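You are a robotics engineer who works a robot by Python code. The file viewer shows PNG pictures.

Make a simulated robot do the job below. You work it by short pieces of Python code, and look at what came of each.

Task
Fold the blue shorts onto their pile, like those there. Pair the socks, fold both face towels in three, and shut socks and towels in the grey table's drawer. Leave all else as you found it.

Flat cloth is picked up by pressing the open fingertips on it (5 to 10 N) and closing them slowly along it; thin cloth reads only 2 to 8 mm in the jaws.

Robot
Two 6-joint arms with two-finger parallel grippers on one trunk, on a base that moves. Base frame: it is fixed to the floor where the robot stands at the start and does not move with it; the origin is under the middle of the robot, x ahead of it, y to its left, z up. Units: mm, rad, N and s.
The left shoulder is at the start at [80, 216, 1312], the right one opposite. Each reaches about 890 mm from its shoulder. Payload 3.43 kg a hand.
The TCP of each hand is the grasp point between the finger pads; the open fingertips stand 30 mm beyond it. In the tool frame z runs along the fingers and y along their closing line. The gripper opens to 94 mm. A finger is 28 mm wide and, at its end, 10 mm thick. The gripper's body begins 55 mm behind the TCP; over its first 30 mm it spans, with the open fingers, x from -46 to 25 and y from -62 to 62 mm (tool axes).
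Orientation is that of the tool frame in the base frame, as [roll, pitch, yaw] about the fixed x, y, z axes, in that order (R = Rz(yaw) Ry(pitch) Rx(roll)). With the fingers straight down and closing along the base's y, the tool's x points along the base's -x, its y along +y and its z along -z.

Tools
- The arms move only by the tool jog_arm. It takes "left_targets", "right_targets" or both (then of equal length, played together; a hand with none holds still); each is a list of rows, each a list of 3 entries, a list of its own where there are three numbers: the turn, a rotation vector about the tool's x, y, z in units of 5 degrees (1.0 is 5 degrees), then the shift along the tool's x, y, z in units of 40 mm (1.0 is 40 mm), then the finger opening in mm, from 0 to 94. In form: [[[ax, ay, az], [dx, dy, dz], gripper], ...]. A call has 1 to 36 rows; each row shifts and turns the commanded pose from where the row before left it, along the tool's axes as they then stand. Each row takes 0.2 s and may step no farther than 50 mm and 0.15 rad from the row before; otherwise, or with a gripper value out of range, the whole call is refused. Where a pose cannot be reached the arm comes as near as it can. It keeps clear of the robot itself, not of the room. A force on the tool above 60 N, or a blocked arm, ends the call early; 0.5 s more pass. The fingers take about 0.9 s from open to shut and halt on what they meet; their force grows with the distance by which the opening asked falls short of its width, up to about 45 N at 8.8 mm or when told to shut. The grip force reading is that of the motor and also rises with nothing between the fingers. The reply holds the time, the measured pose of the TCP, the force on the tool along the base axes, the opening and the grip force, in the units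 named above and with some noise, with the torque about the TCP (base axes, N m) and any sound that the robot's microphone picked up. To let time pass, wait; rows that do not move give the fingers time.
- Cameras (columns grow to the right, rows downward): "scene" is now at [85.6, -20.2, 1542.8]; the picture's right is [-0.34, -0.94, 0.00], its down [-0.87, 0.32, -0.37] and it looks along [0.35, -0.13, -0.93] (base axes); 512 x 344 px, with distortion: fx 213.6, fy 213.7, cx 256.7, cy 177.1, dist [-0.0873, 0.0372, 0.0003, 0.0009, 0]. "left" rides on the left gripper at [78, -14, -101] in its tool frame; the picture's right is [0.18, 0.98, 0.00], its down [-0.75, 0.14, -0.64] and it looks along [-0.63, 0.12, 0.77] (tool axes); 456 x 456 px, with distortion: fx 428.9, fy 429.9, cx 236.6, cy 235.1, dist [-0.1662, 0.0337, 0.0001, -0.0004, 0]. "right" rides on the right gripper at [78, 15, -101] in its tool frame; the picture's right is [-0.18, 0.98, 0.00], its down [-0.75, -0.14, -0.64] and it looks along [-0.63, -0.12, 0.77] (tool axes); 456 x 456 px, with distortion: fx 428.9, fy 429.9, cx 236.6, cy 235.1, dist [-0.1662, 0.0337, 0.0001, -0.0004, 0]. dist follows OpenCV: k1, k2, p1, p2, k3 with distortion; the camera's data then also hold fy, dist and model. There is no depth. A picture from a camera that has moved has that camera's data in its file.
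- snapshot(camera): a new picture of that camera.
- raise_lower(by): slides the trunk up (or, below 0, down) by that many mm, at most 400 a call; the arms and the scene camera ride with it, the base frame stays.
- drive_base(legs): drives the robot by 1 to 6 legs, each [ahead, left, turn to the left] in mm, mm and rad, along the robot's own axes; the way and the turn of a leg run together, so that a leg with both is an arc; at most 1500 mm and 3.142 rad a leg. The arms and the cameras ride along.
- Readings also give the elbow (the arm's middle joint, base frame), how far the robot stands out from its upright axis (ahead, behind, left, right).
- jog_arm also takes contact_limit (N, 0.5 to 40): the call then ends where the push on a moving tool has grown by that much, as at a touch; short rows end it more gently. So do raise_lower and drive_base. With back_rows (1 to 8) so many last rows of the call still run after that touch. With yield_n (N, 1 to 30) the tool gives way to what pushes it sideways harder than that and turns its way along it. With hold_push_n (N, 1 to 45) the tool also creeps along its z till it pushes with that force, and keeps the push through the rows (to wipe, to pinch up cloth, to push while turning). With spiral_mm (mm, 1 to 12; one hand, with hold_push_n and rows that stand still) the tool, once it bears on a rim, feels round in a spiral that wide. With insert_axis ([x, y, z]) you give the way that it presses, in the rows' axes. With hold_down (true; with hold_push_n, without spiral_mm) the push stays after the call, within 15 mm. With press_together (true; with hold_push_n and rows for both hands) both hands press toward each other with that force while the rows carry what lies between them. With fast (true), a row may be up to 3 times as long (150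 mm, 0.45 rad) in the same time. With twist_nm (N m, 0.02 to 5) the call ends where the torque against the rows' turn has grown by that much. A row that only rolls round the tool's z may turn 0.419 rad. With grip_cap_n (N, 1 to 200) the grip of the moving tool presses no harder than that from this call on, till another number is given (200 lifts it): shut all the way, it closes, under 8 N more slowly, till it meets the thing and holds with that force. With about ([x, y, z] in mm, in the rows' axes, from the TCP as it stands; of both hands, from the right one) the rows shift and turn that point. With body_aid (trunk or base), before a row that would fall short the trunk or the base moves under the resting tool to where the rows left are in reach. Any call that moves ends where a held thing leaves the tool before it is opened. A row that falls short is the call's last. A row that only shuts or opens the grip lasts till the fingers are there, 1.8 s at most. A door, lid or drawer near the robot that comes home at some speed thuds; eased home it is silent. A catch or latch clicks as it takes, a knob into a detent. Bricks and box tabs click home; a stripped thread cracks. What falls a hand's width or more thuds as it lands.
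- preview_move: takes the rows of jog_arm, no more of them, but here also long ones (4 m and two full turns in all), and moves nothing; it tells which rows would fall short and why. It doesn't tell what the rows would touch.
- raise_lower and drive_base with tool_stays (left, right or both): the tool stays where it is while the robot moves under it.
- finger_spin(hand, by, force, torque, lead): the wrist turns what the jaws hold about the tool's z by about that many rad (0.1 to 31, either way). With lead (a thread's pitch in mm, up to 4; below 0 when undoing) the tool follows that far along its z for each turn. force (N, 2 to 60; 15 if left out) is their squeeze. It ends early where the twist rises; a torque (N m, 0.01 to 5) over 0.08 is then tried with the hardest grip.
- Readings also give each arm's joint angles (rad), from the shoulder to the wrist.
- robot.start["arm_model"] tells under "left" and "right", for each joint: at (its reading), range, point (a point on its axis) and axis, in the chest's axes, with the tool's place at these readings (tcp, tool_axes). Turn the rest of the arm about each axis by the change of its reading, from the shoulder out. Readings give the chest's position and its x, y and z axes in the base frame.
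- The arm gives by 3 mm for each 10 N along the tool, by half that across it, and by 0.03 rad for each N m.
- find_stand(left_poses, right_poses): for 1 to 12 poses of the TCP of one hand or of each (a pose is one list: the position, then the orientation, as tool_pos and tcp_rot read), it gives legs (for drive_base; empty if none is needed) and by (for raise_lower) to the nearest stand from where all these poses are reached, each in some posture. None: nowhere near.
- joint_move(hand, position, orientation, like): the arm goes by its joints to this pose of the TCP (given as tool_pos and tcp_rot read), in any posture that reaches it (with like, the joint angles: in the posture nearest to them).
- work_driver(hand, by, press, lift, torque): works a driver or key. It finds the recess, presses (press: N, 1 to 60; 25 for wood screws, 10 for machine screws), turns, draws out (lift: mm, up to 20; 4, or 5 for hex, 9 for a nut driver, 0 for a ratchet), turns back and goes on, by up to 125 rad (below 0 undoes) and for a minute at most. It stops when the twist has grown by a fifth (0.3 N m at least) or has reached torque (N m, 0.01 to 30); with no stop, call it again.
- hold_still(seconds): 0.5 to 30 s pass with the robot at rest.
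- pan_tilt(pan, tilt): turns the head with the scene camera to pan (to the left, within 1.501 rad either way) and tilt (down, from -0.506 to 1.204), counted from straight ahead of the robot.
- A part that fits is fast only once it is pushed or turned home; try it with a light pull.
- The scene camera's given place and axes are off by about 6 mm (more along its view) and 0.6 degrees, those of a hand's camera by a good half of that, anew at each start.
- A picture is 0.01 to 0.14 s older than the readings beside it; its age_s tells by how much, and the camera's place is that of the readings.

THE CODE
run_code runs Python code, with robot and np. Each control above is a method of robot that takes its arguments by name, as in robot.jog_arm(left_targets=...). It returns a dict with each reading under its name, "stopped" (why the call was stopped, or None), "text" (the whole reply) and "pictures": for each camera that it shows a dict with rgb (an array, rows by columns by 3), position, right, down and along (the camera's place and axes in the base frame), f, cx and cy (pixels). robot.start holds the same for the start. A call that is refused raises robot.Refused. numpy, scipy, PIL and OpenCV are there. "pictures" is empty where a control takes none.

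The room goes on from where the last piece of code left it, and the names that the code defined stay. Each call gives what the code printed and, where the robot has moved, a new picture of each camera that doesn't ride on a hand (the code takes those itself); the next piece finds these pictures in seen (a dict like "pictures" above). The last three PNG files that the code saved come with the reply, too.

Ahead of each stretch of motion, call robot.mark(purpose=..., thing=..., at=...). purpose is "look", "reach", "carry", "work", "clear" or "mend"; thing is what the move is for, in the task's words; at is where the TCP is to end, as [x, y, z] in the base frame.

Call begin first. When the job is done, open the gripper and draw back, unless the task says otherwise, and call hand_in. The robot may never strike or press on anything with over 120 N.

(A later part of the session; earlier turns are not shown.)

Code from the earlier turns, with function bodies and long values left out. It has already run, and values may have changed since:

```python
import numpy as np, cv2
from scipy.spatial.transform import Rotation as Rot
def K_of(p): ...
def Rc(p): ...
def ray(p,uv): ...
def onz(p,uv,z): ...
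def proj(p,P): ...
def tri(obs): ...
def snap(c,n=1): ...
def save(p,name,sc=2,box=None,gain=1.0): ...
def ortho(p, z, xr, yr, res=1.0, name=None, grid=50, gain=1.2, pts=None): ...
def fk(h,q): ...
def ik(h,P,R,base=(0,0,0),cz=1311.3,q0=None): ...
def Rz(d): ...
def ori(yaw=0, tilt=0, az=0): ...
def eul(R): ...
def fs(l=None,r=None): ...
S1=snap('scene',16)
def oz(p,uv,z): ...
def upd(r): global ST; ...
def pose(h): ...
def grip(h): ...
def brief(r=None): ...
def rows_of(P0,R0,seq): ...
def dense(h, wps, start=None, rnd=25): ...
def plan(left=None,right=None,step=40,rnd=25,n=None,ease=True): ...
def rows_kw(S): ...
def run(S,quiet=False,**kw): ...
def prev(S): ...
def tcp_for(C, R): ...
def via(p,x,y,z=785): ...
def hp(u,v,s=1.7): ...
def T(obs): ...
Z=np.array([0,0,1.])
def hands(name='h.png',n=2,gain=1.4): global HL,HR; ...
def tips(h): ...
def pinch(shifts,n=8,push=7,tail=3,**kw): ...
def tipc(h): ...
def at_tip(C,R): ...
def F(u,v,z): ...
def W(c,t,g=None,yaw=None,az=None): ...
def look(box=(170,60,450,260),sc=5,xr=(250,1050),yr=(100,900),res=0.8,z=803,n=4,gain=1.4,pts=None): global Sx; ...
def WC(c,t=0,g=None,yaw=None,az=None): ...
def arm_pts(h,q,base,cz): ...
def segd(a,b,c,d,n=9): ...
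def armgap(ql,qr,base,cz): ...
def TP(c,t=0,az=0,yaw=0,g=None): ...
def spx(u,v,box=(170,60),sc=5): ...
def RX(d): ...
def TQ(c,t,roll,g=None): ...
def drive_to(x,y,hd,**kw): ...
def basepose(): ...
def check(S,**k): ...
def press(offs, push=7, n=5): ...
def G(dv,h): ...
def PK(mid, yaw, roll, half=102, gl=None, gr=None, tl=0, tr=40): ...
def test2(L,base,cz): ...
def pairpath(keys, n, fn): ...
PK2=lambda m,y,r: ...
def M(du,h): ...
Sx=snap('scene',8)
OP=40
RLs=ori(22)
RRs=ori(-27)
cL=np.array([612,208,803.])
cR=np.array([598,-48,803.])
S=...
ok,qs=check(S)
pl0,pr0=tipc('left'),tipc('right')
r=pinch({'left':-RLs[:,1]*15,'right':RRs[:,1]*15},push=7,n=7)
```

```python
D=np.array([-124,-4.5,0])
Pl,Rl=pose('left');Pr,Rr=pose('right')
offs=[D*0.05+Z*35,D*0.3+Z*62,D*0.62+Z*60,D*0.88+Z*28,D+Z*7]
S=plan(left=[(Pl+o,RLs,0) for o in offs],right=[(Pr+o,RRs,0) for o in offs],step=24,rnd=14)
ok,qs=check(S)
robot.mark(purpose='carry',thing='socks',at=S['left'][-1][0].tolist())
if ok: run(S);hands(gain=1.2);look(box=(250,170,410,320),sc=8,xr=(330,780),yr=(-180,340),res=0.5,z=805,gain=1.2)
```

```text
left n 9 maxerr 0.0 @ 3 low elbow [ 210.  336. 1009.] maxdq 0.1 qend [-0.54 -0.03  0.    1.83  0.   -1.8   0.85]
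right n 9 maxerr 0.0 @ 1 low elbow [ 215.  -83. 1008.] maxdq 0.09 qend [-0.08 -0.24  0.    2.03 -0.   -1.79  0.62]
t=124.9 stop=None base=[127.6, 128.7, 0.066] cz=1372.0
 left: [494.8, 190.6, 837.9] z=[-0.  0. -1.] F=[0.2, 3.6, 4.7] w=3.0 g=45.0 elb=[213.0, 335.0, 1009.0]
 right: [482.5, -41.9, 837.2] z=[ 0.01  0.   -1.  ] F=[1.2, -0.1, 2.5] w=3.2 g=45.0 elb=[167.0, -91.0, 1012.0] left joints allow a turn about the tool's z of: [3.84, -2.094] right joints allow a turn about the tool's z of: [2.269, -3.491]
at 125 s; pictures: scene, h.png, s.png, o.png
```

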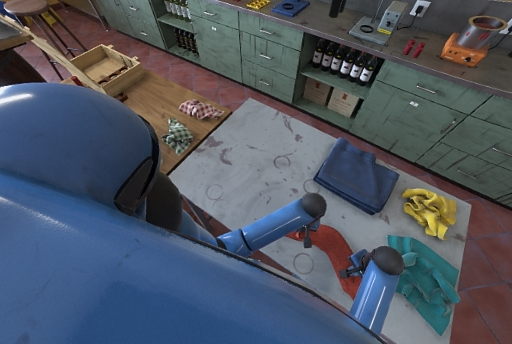

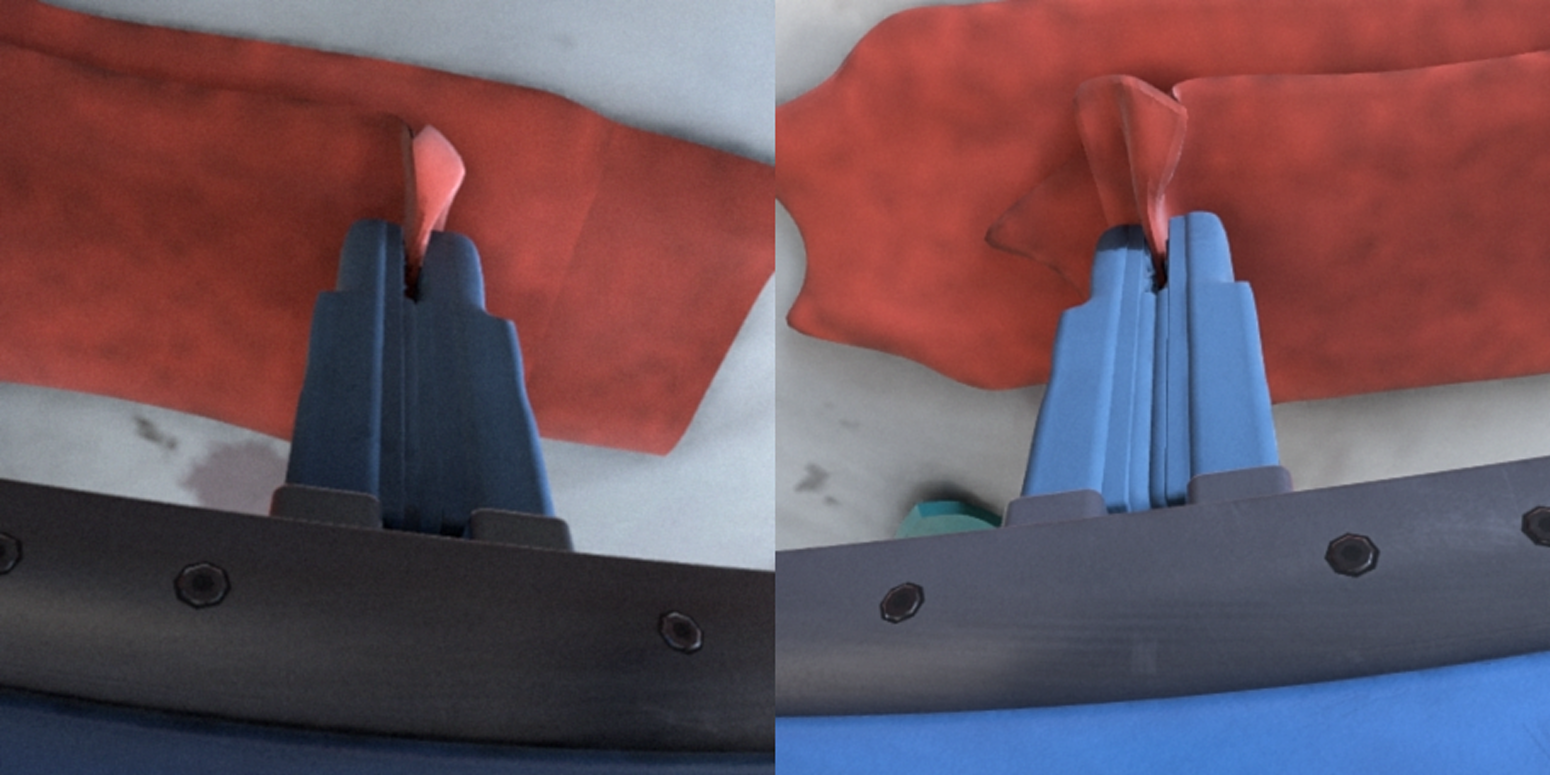

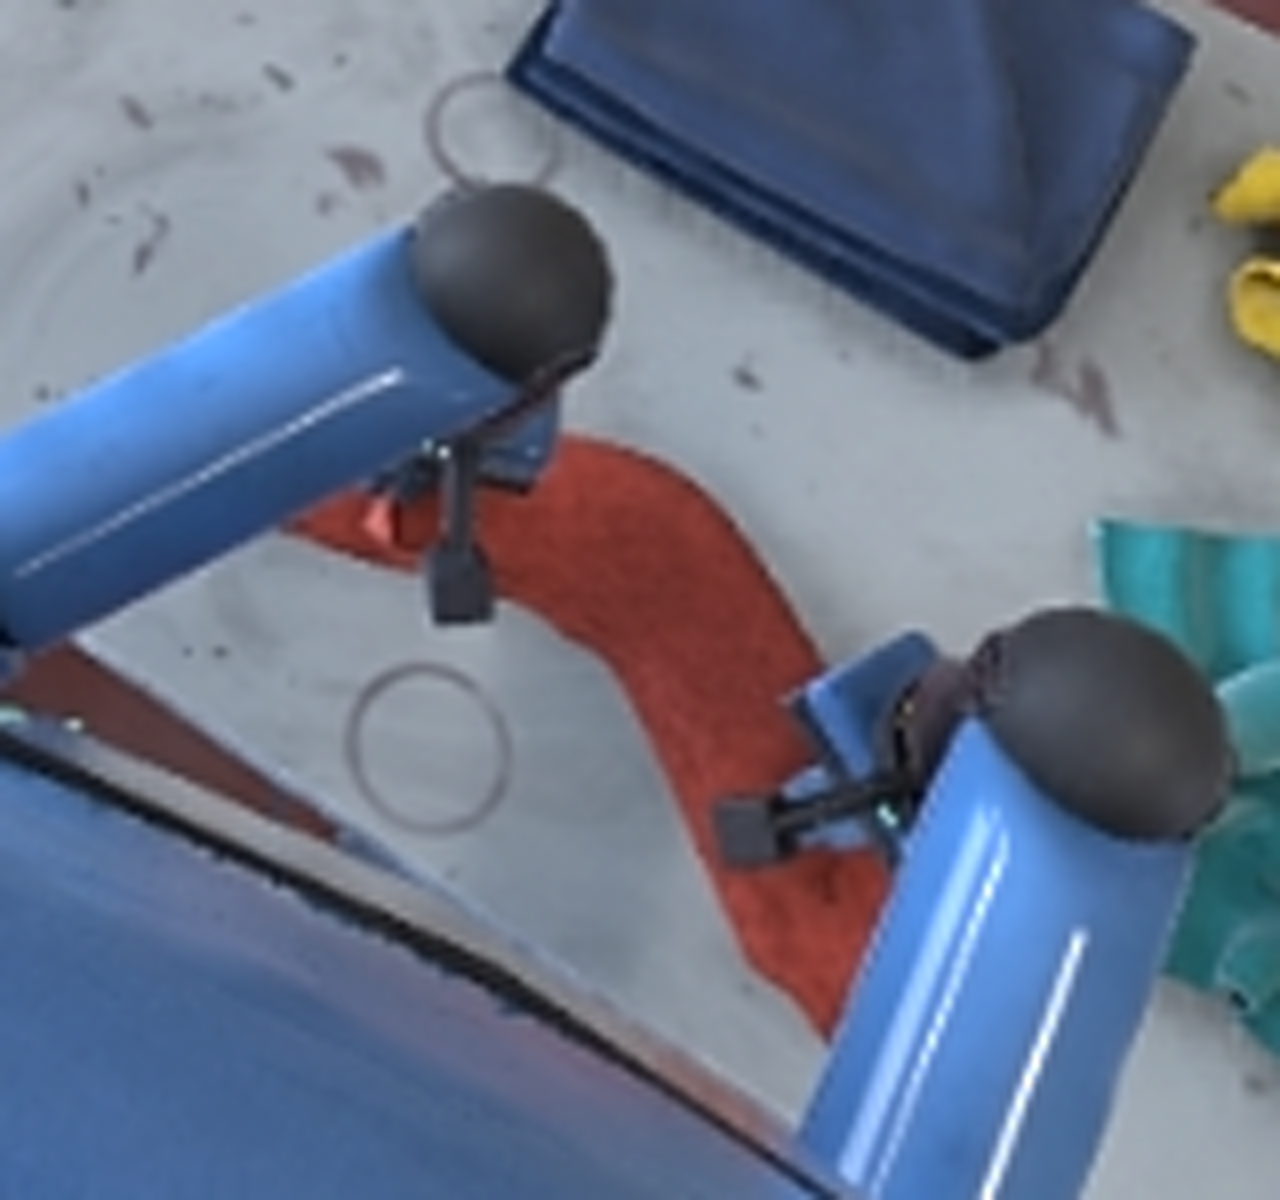

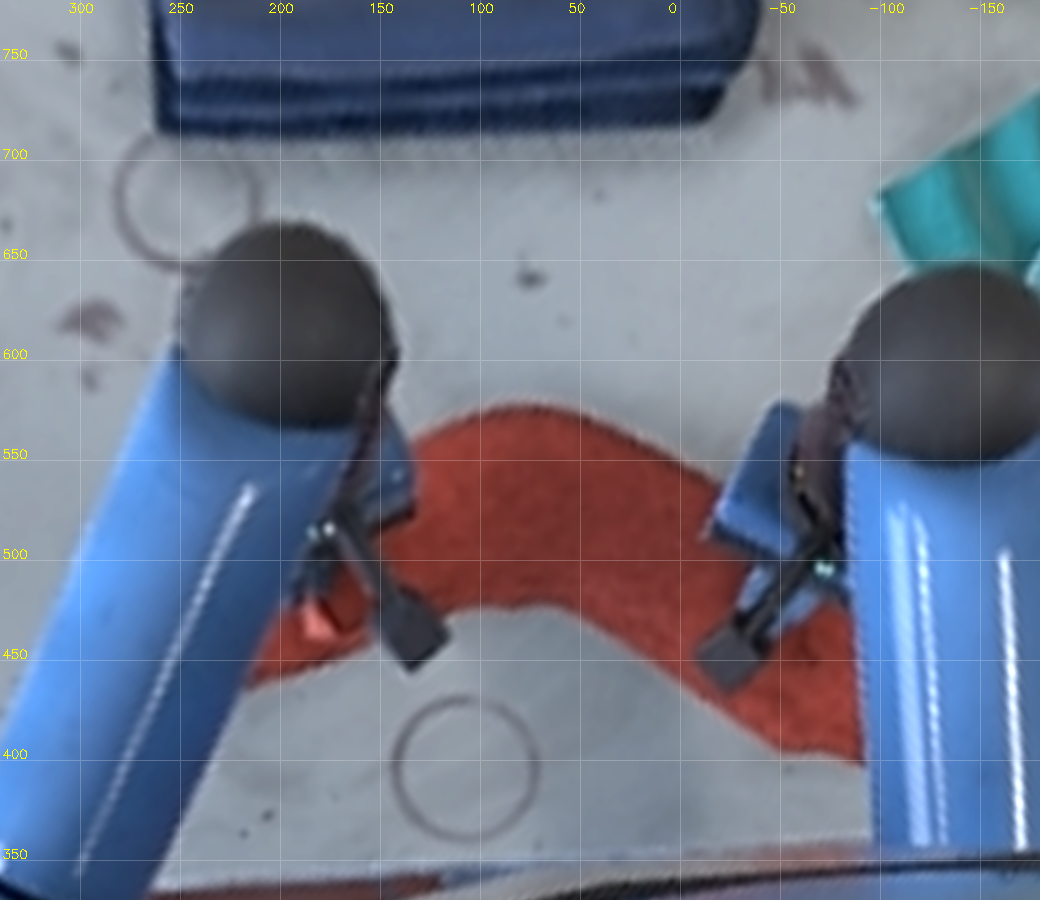

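```python
aL=RLs[:,1].copy();aR=-RRs[:,1].copy()   # outward along leg, foot
nL=np.array([-aL[1],aL[0],0]);nR=np.array([aR[1],-aR[0],0]);print(nL,nR)
tL=tipc('left')+nL*6;tR=tipc('right')+nR*18
tL[2]=tR[2]=808
def lean(R,d,a):
    ax=np.cross([0,0,-1.],d);return Rot.from_rotvec(ax/np.linalg.norm(ax)*np.radians(a)).as_matrix()@R
def WL(c,R,g=None): return (at_tip(c,R),R,g)
L_=[WL(tL+Z*50+aL*18,lean(RLs,aL,30),0),WL(tL+Z*28+aL*18,lean(RLs,aL,36),0),WL(tL+Z*4,lean(RLs,aL,34),0)]
R_=[WL(tR+Z*50+aL*12,lean(RRs,aL,20),0),WL(tR+Z*52+aL*10,lean(RRs,aL,24),0),WL(tR+Z*50+aL*4,lean(RRs,aL,24),0)]
S1_=plan(left=L_[:1],right=R_[:1],n=6)
S={h:S1_[h]+[ (a[0]*(1-f)+b_[0]*f,b_[1] if f==1 else Rot.from_matrix([a[1],b_[1]]).mean().as_matrix(),0) for a,b_ in zip(w[:-1],w[1:]) for f in (.5,1)] for h,w in(('left',L_),('right',R_))}
ok,qs=check(S);prev(S);print(armgap(qs['left'],qs['right'],basepose(),1372))
robot.mark(purpose='mend',thing='socks',at=S['left'][-1][0].tolist())
if ok: run(S);hands(gain=1.2)
```

```text
[-0.92718385 -0.37460659  0.        ] [-0.89100652  0.4539905   0.        ]
left n 10 maxerr 50.9 @ 5 low elbow [ 219.  330. 1010.] maxdq 0.11 qend [-0.74  0.24  0.    1.33 -0.33 -2.01  0.97]
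right n 10 maxerr 9.9 @ 9 low elbow [ 181.  -79. 1010.] maxdq 0.07 qend [ 0.19 -0.2   0.    2.07  0.41 -2.01  0.51]
left hand would fall short: row 4, 5, 6 (row 4: joint 5 at its end (1 is at the shoulder); short by 10.0 mm and 0.105 rad; the last pose is in reach with the trunk moved by 50.0 mm; with body_aid the robot looks for a place from which the rows are in reach)
right hand would fall short: row 6, 8 (row 6: joint 5 at its end (1 is at the shoulder); short by 5.0 mm and 0.017 rad; the last pose is in reach with the trunk moved by 50.0 mm; with body_aid the robot looks for a place from which the rows are in reach)
155.6475574184799
at 125 s; pictures: scene
```

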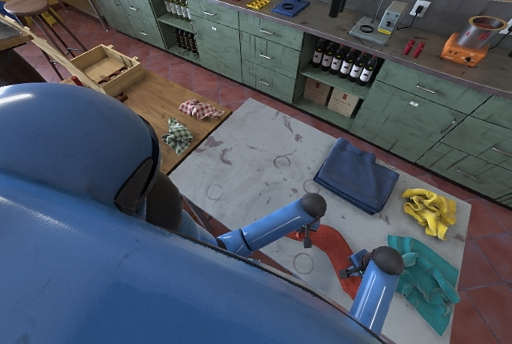

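```python
dY=np.array([0.15,1,0]);dYr=np.array([0.15,-1,0])
L_=[WL(tL+Z*50+aL*18,lean(RLs,dY,30),0),WL(tL+Z*28+aL*18,lean(RLs,dY,34),0),WL(tL+Z*5,lean(RLs,dY,32),0)]
R_=[WL(tR+Z*50+aL*12,lean(RRs,dY,20),0),WL(tR+Z*52+aL*10,lean(RRs,dY,22),0),WL(tR+Z*50+aL*4,lean(RRs,dY,22),0)]
b=basepose()
e=[round(ik(h,w[0],w[1],b,1427)[1]) for h,ws in(('left',L_),('right',R_+[WL(tR+Z*45+aR*15,lean(RRs,dYr,40))])) for w in ws];print(e)
if max(e[:6])<3:
    robot.mark(purpose='mend',thing='socks',at=L_[-1][0].tolist())
    r=upd(robot.raise_lower(by=55))
    S1_=plan(left=L_[:1],right=R_[:1],n=5)
    S={h:S1_[h]+[ (a[0]*(1-f)+b_[0]*f,b_[1] if f==1 else Rot.from_matrix([a[1],b_[1]]).mean().as_matrix(),0) for a,b_ in zip(w[:-1],w[1:]) for f in (.5,1)] for h,w in(('left',L_),('right',R_))}
    ok,qs=check(S)
    if ok: run(S);hands(gain=1.2)
```

```text
[0, 0, 0, 0, 0, 0, 0]
left n 9 maxerr 0.0 @ 3 low elbow [ 214.  333. 1064.] maxdq 0.12 qend [-0.85  0.13  0.    1.36 -0.46 -1.83  1.13]
right n 9 maxerr 0.0 @ 7 low elbow [ 161.  -90. 1067.] maxdq 0.09 qend [ 0.21 -0.33  0.    2.03  0.39 -1.69  0.38]
t=129.1 stop=None base=[127.6, 128.7, 0.066] cz=1426.7
 left: [487.3, 172.0, 839.0] z=[ 0.08  0.52 -0.85] F=[-0.3, 3.2, 3.5] w=3.0 g=44.8 elb=[248.0, 287.0, 1073.0]
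 right: [463.5, -40.9, 885.8] z=[ 0.06  0.37 -0.93] F=[-0.7, 0.0, 0.0] w=3.0 g=45.2 elb=[135.0, -71.0, 1072.0] left joints allow a turn about the tool's z of: [4.014, -1.745] right joints allow a turn about the tool's z of: [2.618, -3.316]
at 129 s; pictures: scene, h.png
```

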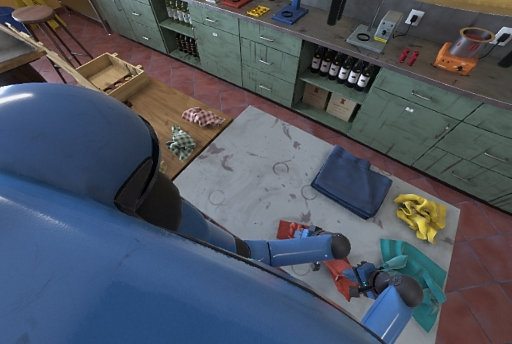

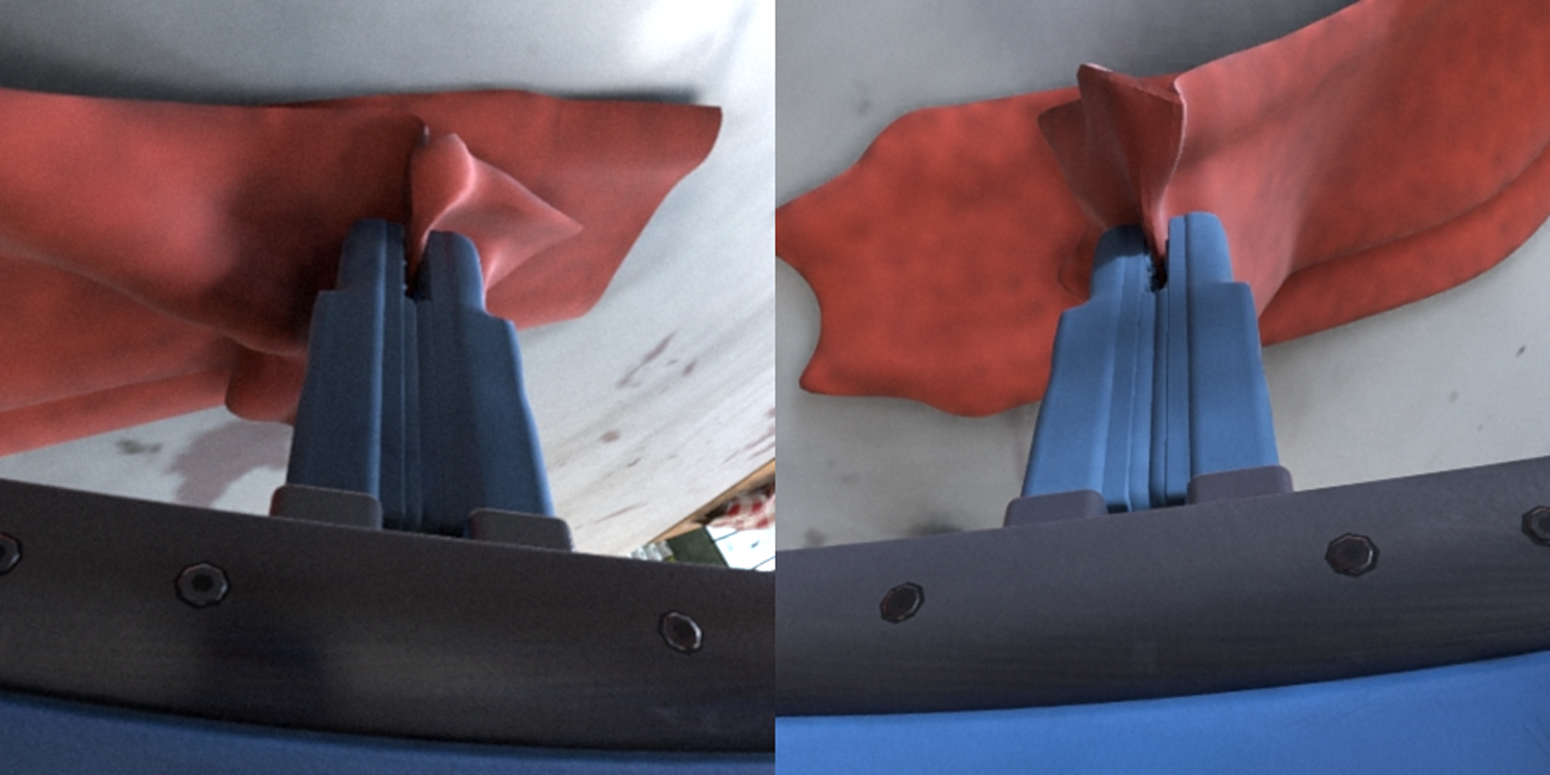

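```python
t0=tipc('left');print(t0)
S={'left':[WL(t0+aL*3+Z*0.5,lean(RLs,dY,25),6),WL(t0+aL*8,lean(RLs,dY,17),16),WL(t0+aL*13-Z*1,lean(RLs,dY,9),26),WL(t0+aL*19-Z*3,lean(RLs,dY,2),38),WL(t0+aL*24-Z*4,RLs,44),WL(t0+aL*27-Z*3,RLs,44),WL(t0+aL*30+Z*25,RLs,44),WL(t0+aL*45+Z*60+[10,0,0],ori(17,3,0),44),WL(t0+aL*75+Z*85+[25,0,0],ori(12,6,0),44),WL(t0+aL*110+Z*100+[45,0,0],ori(7,9,0),44),WL(t0+aL*145+Z*105+[65,0,0],ori(4,12,0),44)]}
ok,qs=check(S)
robot.mark(purpose='clear',thing='socks',at=S['left'][-1][0].tolist())
if ok:
    run(S)
    S=plan(right=[WL(tR+Z*55+aR*16,lean(RRs,dYr,30),0),WL(tR+Z*36+aR*20,lean(RRs,dYr,40),0),WL(tR+Z*9+aR*3,lean(RRs,dYr,36),0)],step=36,rnd=8)
    ok,qs=check(S)
    robot.mark(purpose='mend',thing='socks',at=S['right'][-1][0].tolist())
    if ok: run(S);hands(gain=1.2);look(box=(250,170,410,320),sc=8,xr=(330,780),yr=(-180,340),res=0.5,z=805,gain=1.2)
```

```text
[489.75981358 187.71999251 813.56712457]
left n 11 maxerr 0.0 @ 9 low elbow [ 190.  347. 1063.] maxdq 0.19 qend [-0.16 -0.23  0.    2.18 -0.02 -1.74  0.16]
t=132.2 stop=None base=[127.6, 128.7, 0.066] cz=1426.7
 left: [493.6, 323.2, 947.4] z=[ 0.21 -0.01 -0.98] F=[-1.8, 0.5, -0.1] w=43.7 g=0.1 elb=[143.0, 351.0, 1066.0]
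 right: [463.3, -40.9, 885.9] z=[ 0.06  0.37 -0.93] F=[-0.5, 0.1, -0.3] w=3.0 g=45.2 elb=[135.0, -71.0, 1072.0] left joints allow a turn about the tool's z of: [3.142, -2.793]
right n 13 maxerr 0.0 @ 2 low elbow [ 200.  -98. 1063.] maxdq 0.1 qend [-0.61 -0.16  0.    1.67 -0.55 -1.82  1.1 ]
t=135.3 stop=None base=[127.6, 128.7, 0.066] cz=1426.7
 left: [493.6, 323.0, 947.3] z=[ 0.21 -0.   -0.98] F=[-1.7, 0.5, -0.2] w=43.7 g=0.0 elb=[143.0, 351.0, 1066.0]
 right: [462.4, -19.1, 841.0] z=[ 0.09 -0.57 -0.81] F=[0.5, 0.5, 2.0] w=3.0 g=45.0 elb=[199.0, -99.0, 1063.0] right joints allow a turn about the tool's z of: [1.92, -4.014]
at 135 s; pictures: scene, h.png, s.png, o.png
```

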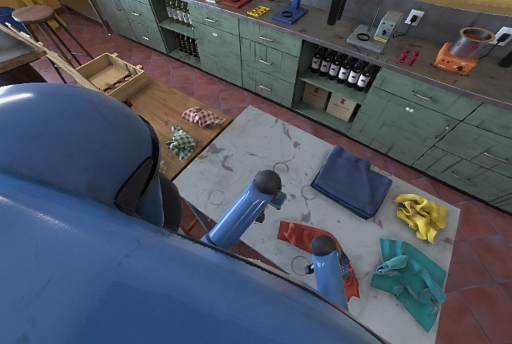

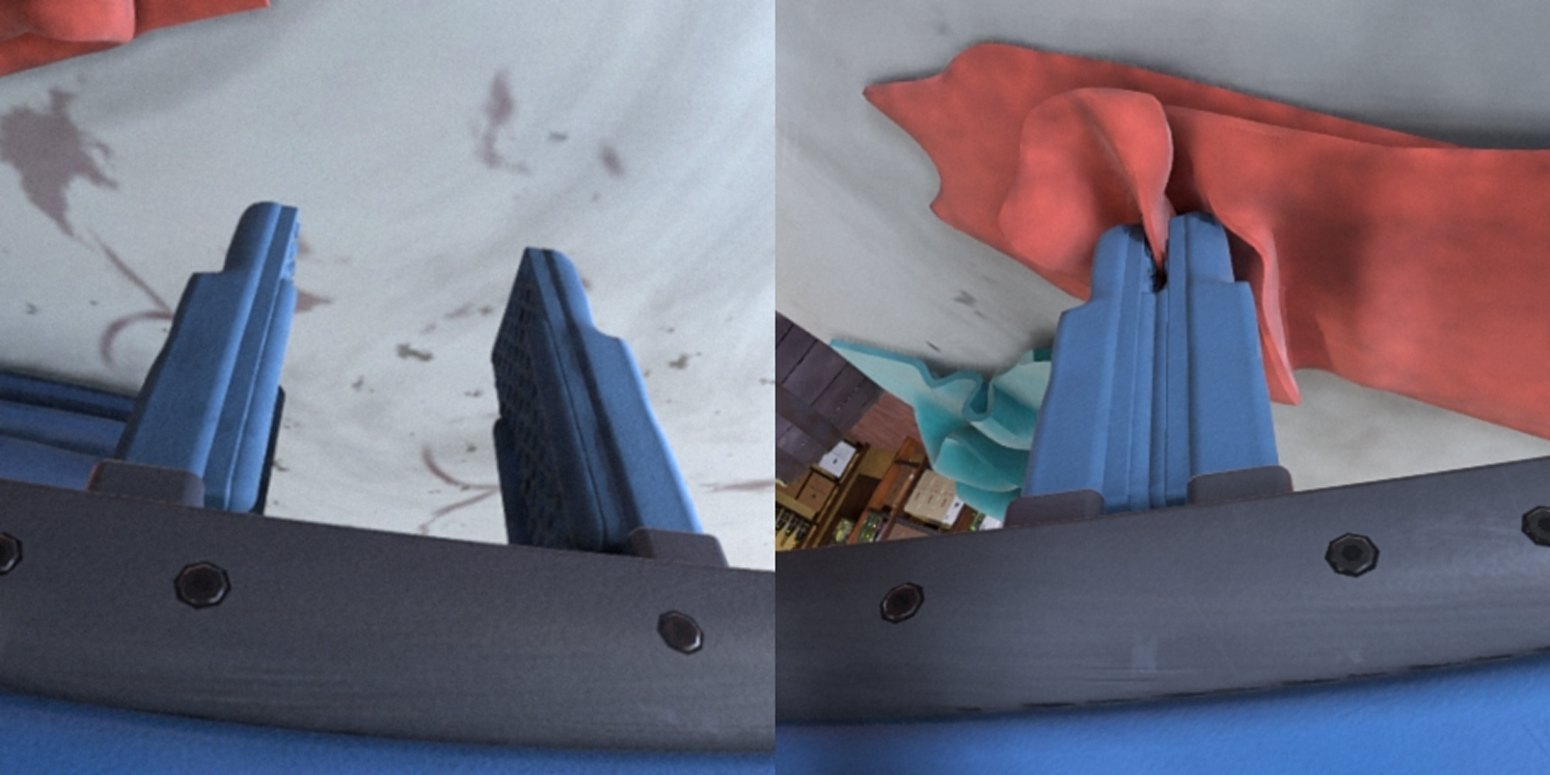

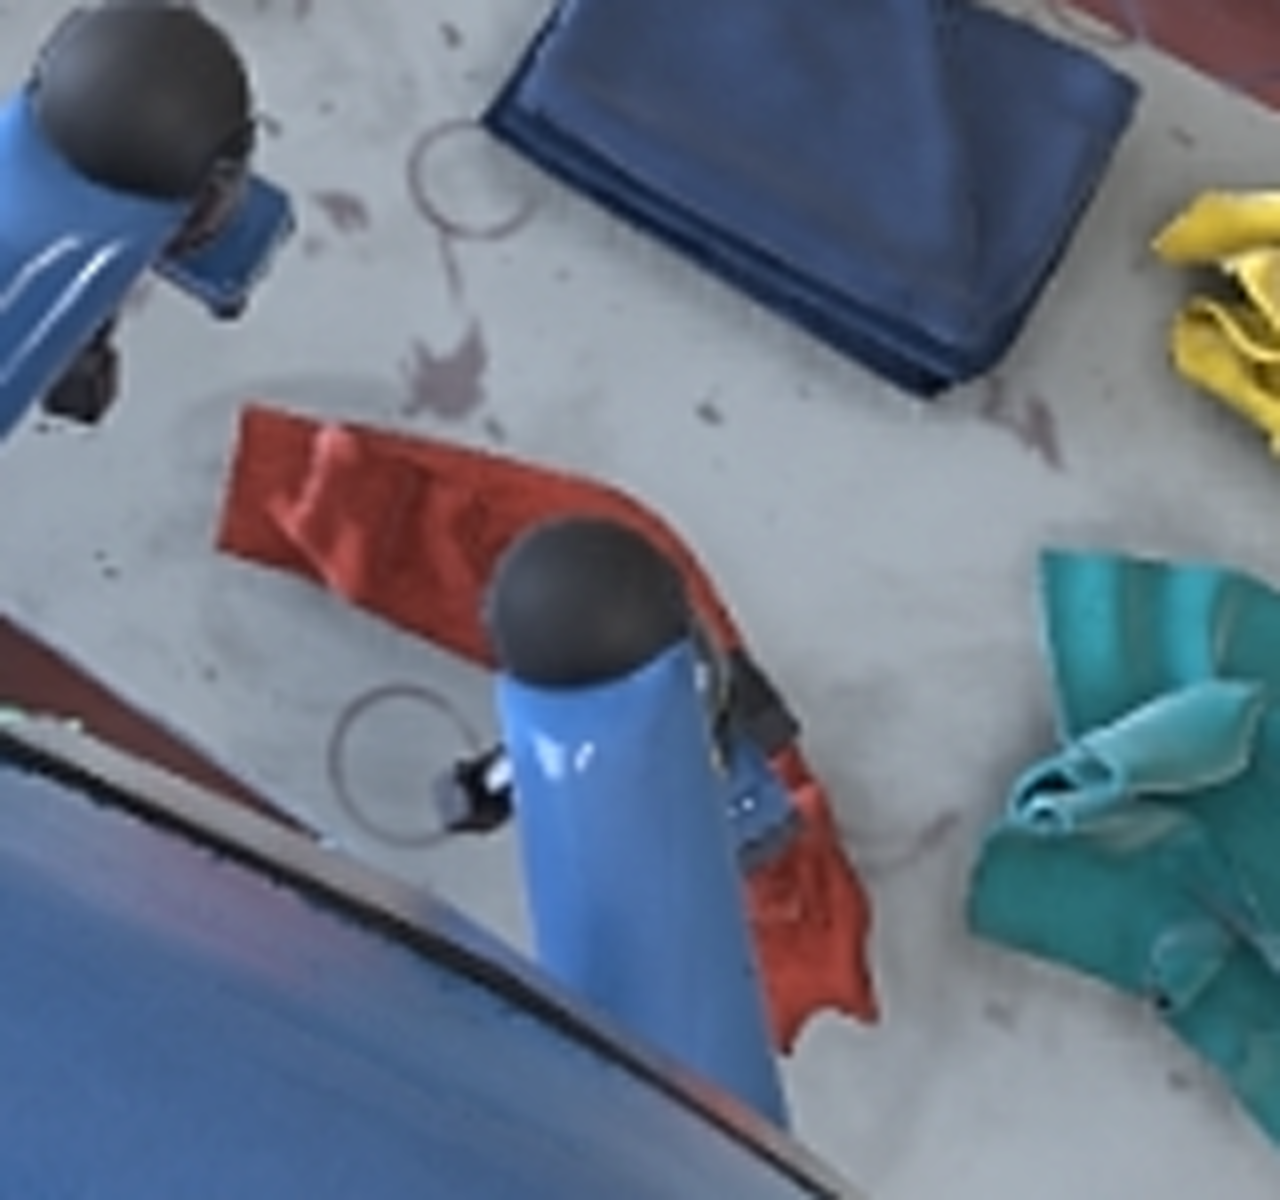

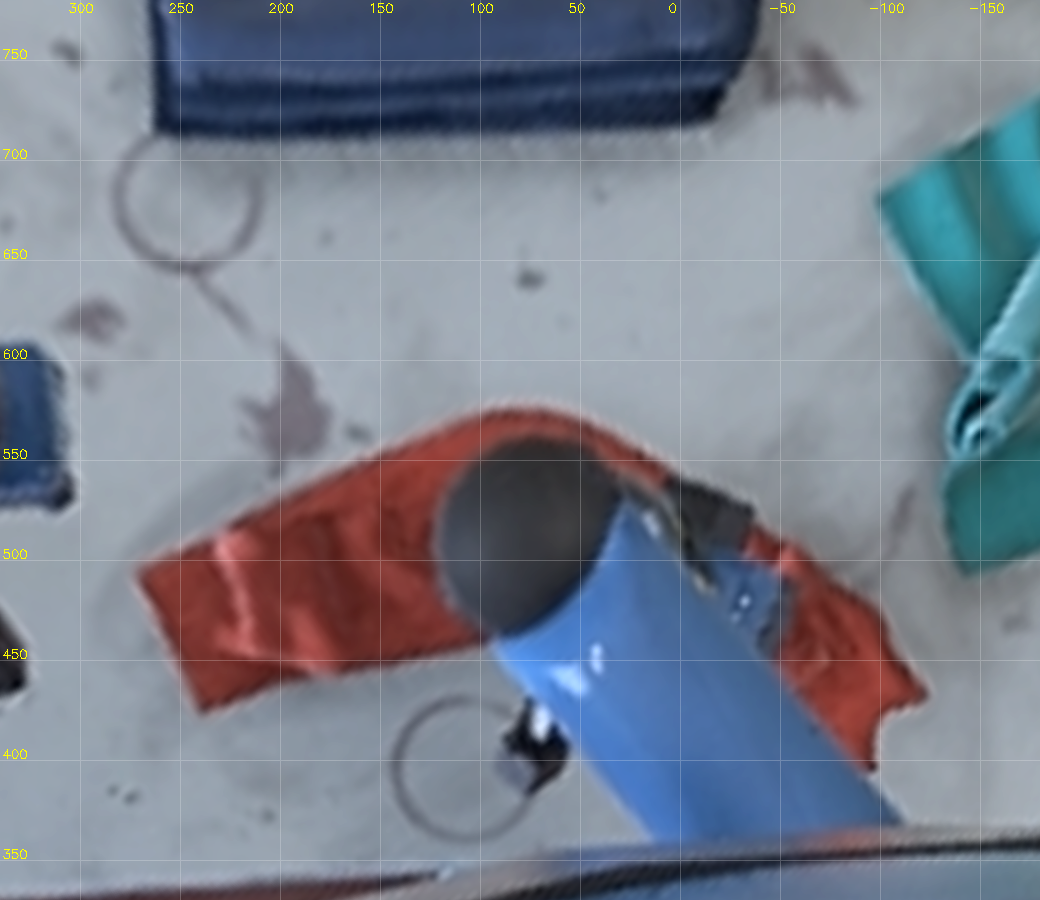

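```python
t0=tipc('right');print(t0)
S={'right':[WL(t0+aR*5+Z*1,lean(RRs,dYr,29),8),WL(t0+aR*12+Z*1,lean(RRs,dYr,22),18),WL(t0+aR*19,lean(RRs,dYr,15),28),WL(t0+aR*26,lean(RRs,dYr,8),36),WL(t0+aR*32+Z*4,lean(RRs,dYr,2),40),WL(t0+aR*36+Z*35,RRs,44),WL(t0+aR*36+Z*70+[15,0,0],ori(-20,3,0),50),WL(t0+aR*36+Z*100+[40,0,0],ori(-13,6,0),55),WL(t0+aR*36+Z*115+[65,0,0],ori(-7,9,0),60)]}
ok,qs=check(S)
robot.mark(purpose='clear',thing='socks',at=S['right'][-1][0].tolist())
if ok: run(S);hands(gain=1.2);look(box=(260,200,390,320),sc=10,xr=(330,650),yr=(-180,340),res=0.4,z=805,gain=1.6,n=10)
```

```text
[465.15523625 -36.33693693 816.60129761]
right n 9 maxerr 0.0 @ 2 low elbow [ 184. -106. 1065.] maxdq 0.14 qend [ 0.01 -0.22  0.    2.22 -0.01 -1.84  0.18]
t=137.7 stop=None base=[127.6, 128.7, 0.066] cz=1426.7
 left: [493.3, 323.0, 947.4] z=[ 0.21 -0.   -0.98] F=[-1.4, 0.1, 0.0] w=43.7 g=0.1 elb=[143.0, 351.0, 1065.0]
 right: [509.3, -68.3, 961.5] z=[ 0.15 -0.   -0.99] F=[1.1, 0.9, -0.5] w=59.5 g=0.1 elb=[175.0, -86.0, 1065.0] right joints allow a turn about the tool's z of: [2.793, -3.142]
at 138 s; pictures: scene, h.png, s.png, o.png
```

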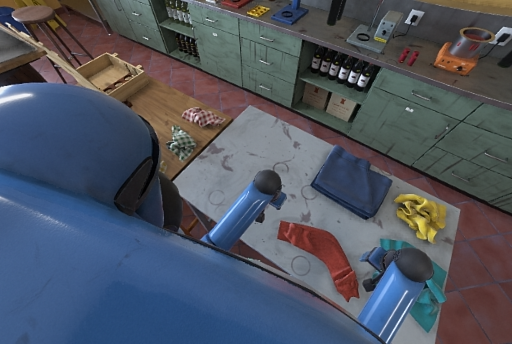

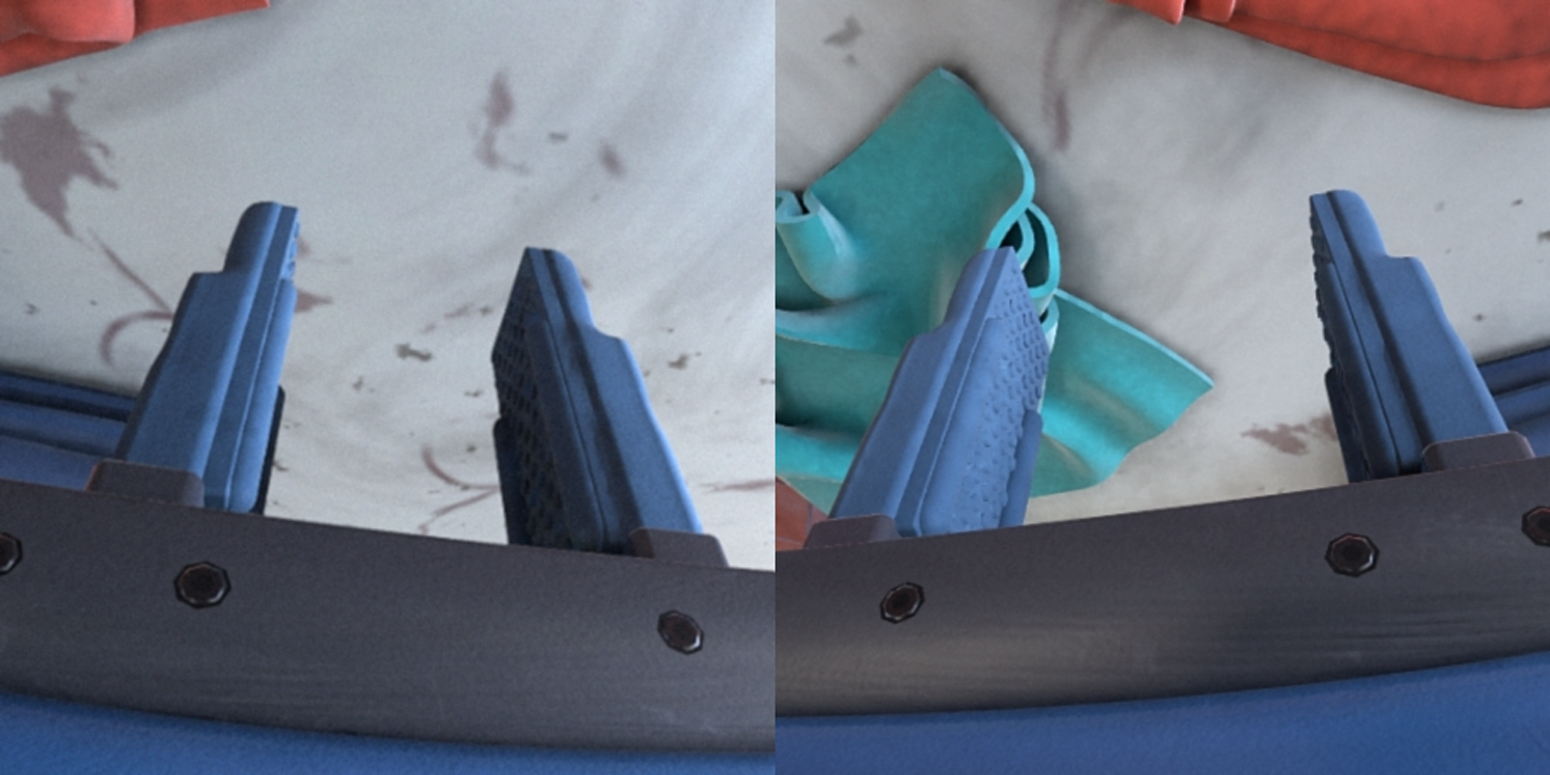

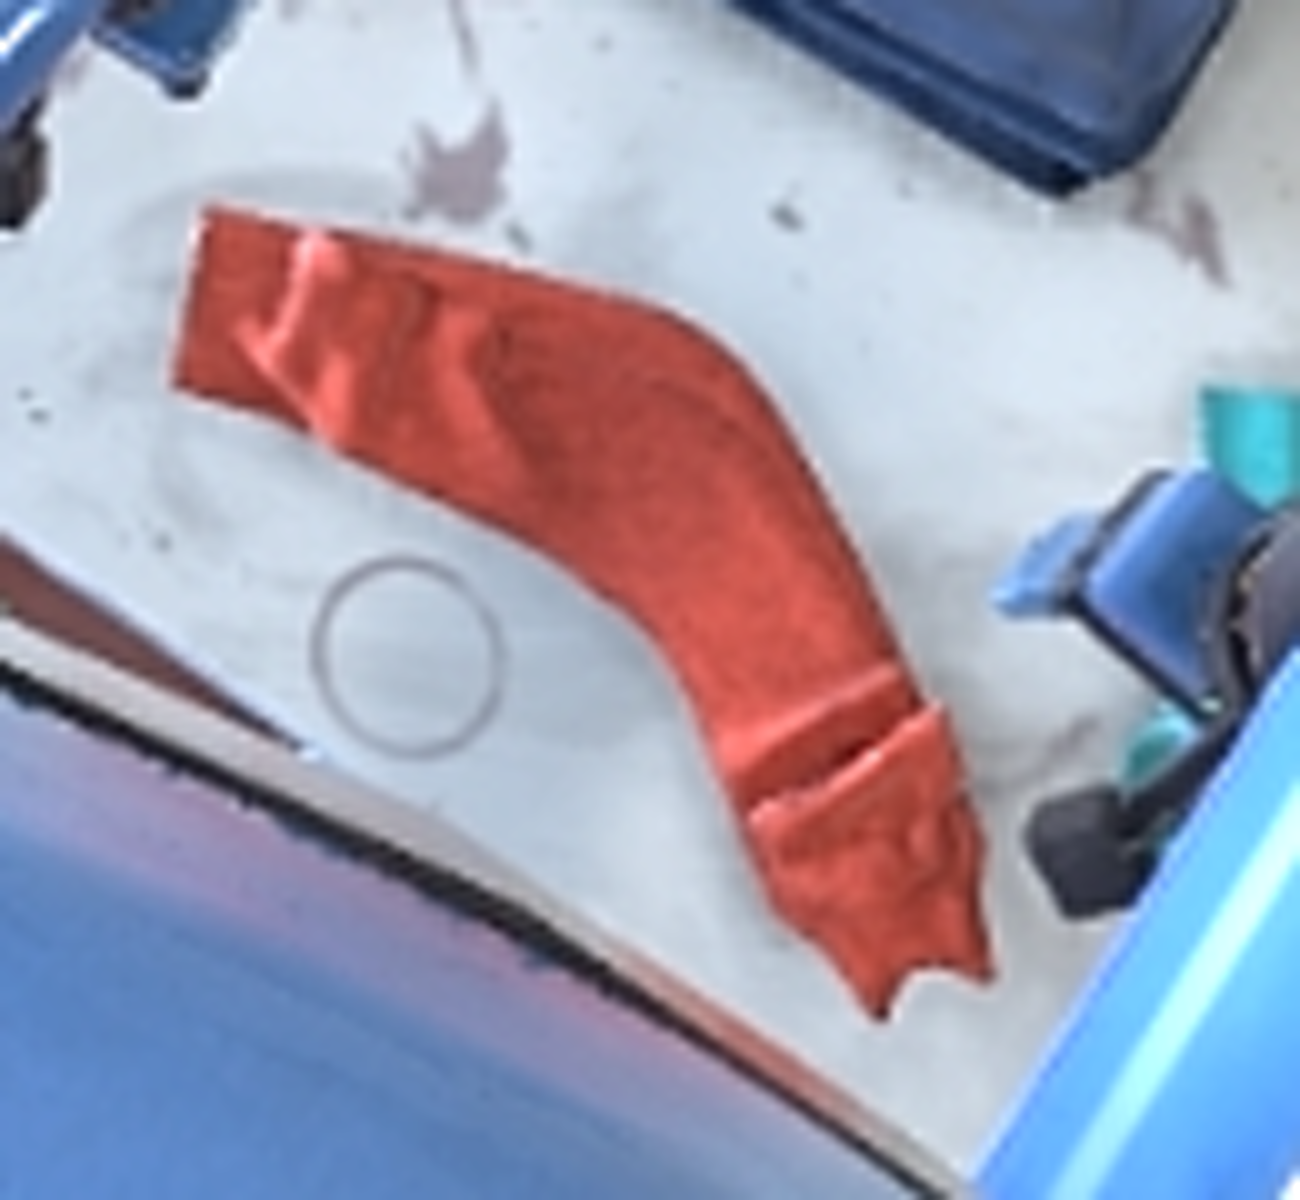

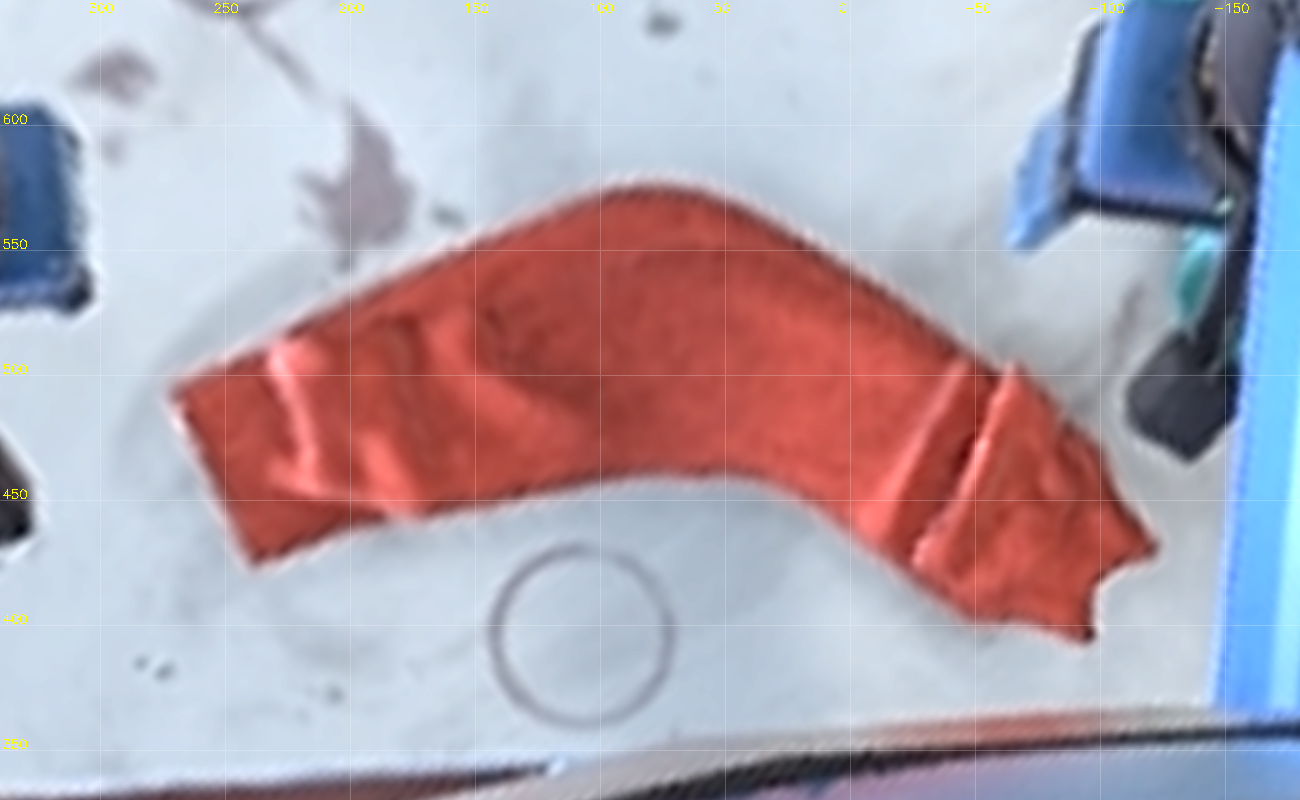

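```python
R0_=ori(0)
S=plan(right=[WL([530,40,885],R0_,40),WL([522,68,850],R0_,32)],step=40)
ok,qs=check(S)
robot.mark(purpose='mend',thing='socks',at=S['right'][-1][0].tolist())
if ok: run(S);HR=snap('right',4);save(HR,'h.png',2,gain=1.5);_=ortho(HR,805,(430,620),(-30,170),0.25,'o.png',grid=20,gain=1.6)
```

```text
right n 5 maxerr 0.0 @ 1 low elbow [ 227.  -80. 1063.] maxdq 0.11 qend [-0.39 -0.04  0.    1.8  -0.   -1.76  0.46]
t=139.2 stop=None base=[127.5, 128.7, 0.066] cz=1426.7
 left: [493.5, 323.1, 947.3] z=[ 0.21 -0.   -0.98] F=[-0.7, 0.4, 0.2] w=43.7 g=0.1 elb=[143.0, 351.0, 1065.0]
 right: [522.3, 68.0, 879.7] z=[-0.   -0.01 -1.  ] F=[1.2, 0.1, -0.8] w=32.3 g=0.0 elb=[237.0, -74.0, 1063.0] right joints allow a turn about the tool's z of: [2.443, -3.316]
at 139 s; pictures: scene, h.png, o.png
```

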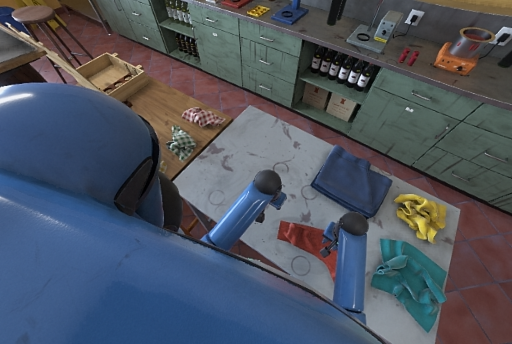

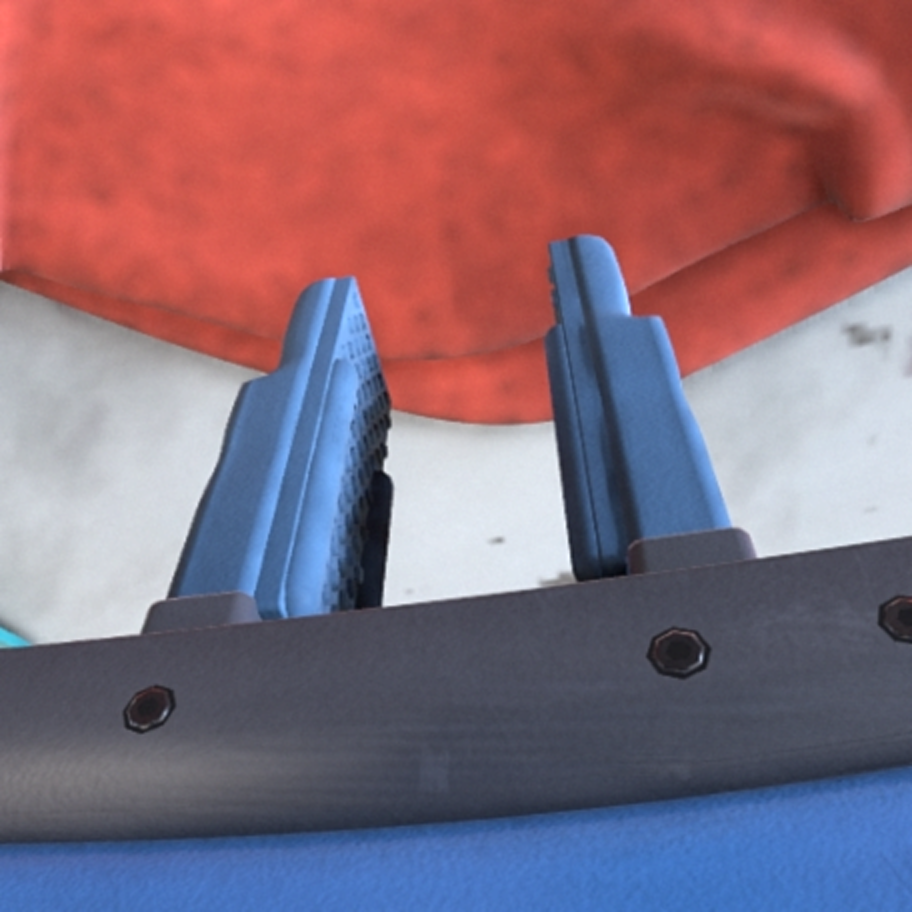

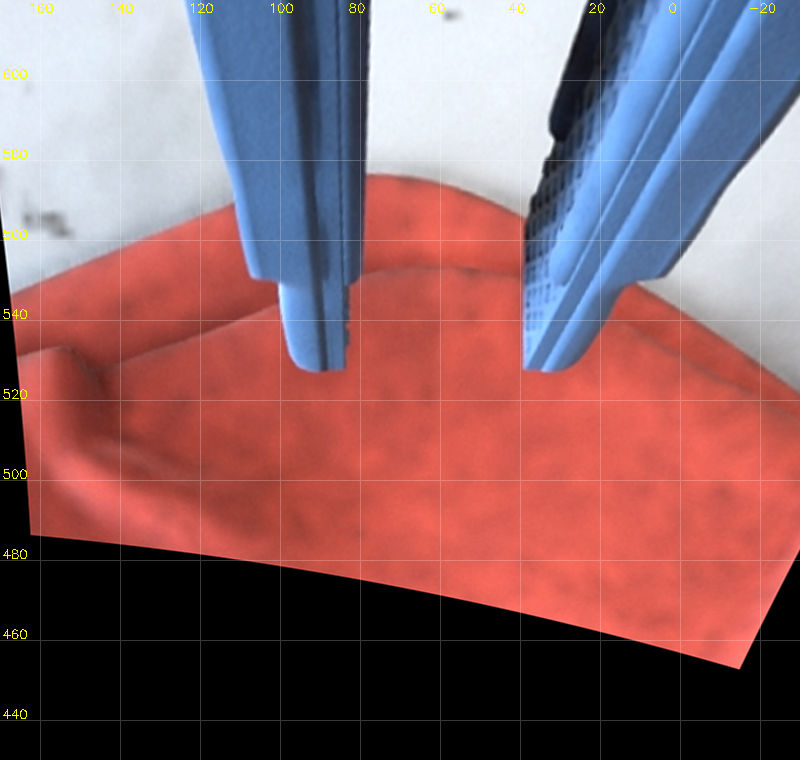

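```python
robot.mark(purpose='mend',thing='socks',at=[520,60,835])
r=press({'right':[0,-8,-41]},push=5);brief(r)
r=pinch({'right':[0,0,0]},push=5,n=5)
P,R=pose('right')
S=plan(right=[(P+[3,2,14],R,0),(P+[20,15,16],R,0),(P+[24,18,8],R,0)],step=14,rnd=6)
run(S);HR=snap('right',4);save(HR,'h.png',2,gain=1.5);look(box=None,xr=(330,650),yr=(-180,340),res=0.4,z=805,gain=1.6,n=6)
```

```text
t=141.5 stop=None base=[127.6, 128.7, 0.066] cz=1426.8
 left: [493.3, 323.1, 947.4] z=[ 0.21 -0.   -0.98] F=[-0.7, 0.5, 0.2] w=43.7 g=0.0 elb=[143.0, 351.0, 1066.0]
 right: [522.5, 60.1, 834.5] z=[-0. -0. -1.] F=[-1.3, 0.1, 5.1] w=32.3 g=0.1 elb=[234.0, -75.0, 1063.0] right joints allow a turn about the tool's z of: [2.443, -3.316]
t=149.1 stop=None base=[127.6, 128.7, 0.066] cz=1426.7
 left: [493.3, 323.1, 947.4] z=[ 0.21 -0.   -0.98] F=[-0.6, 0.4, 0.1] w=43.7 g=0.0 elb=[143.0, 351.0, 1065.0]
 right: [522.6, 60.2, 834.8] z=[ 0. -0. -1.] F=[-1.0, -0.4, 4.9] w=7.7 g=5.2 elb=[234.0, -76.0, 1063.0] right joints allow a turn about the tool's z of: [2.443, -3.316]
t=150.4 stop=None base=[127.6, 128.7, 0.066] cz=1426.7
 left: [493.6, 323.0, 947.4] z=[ 0.21 -0.   -0.98] F=[-0.9, 0.6, 0.3] w=43.7 g=0.1 elb=[143.0, 351.0, 1065.0]
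 right: [546.4, 77.7, 841.0] z=[ 0. -0. -1.] F=[-0.5, 0.5, 0.4] w=4.8 g=45.2 elb=[259.0, -63.0, 1066.0] right joints allow a turn about the tool's z of: [2.443, -3.316]
at 151 s; pictures: scene, h.png, o.png
```

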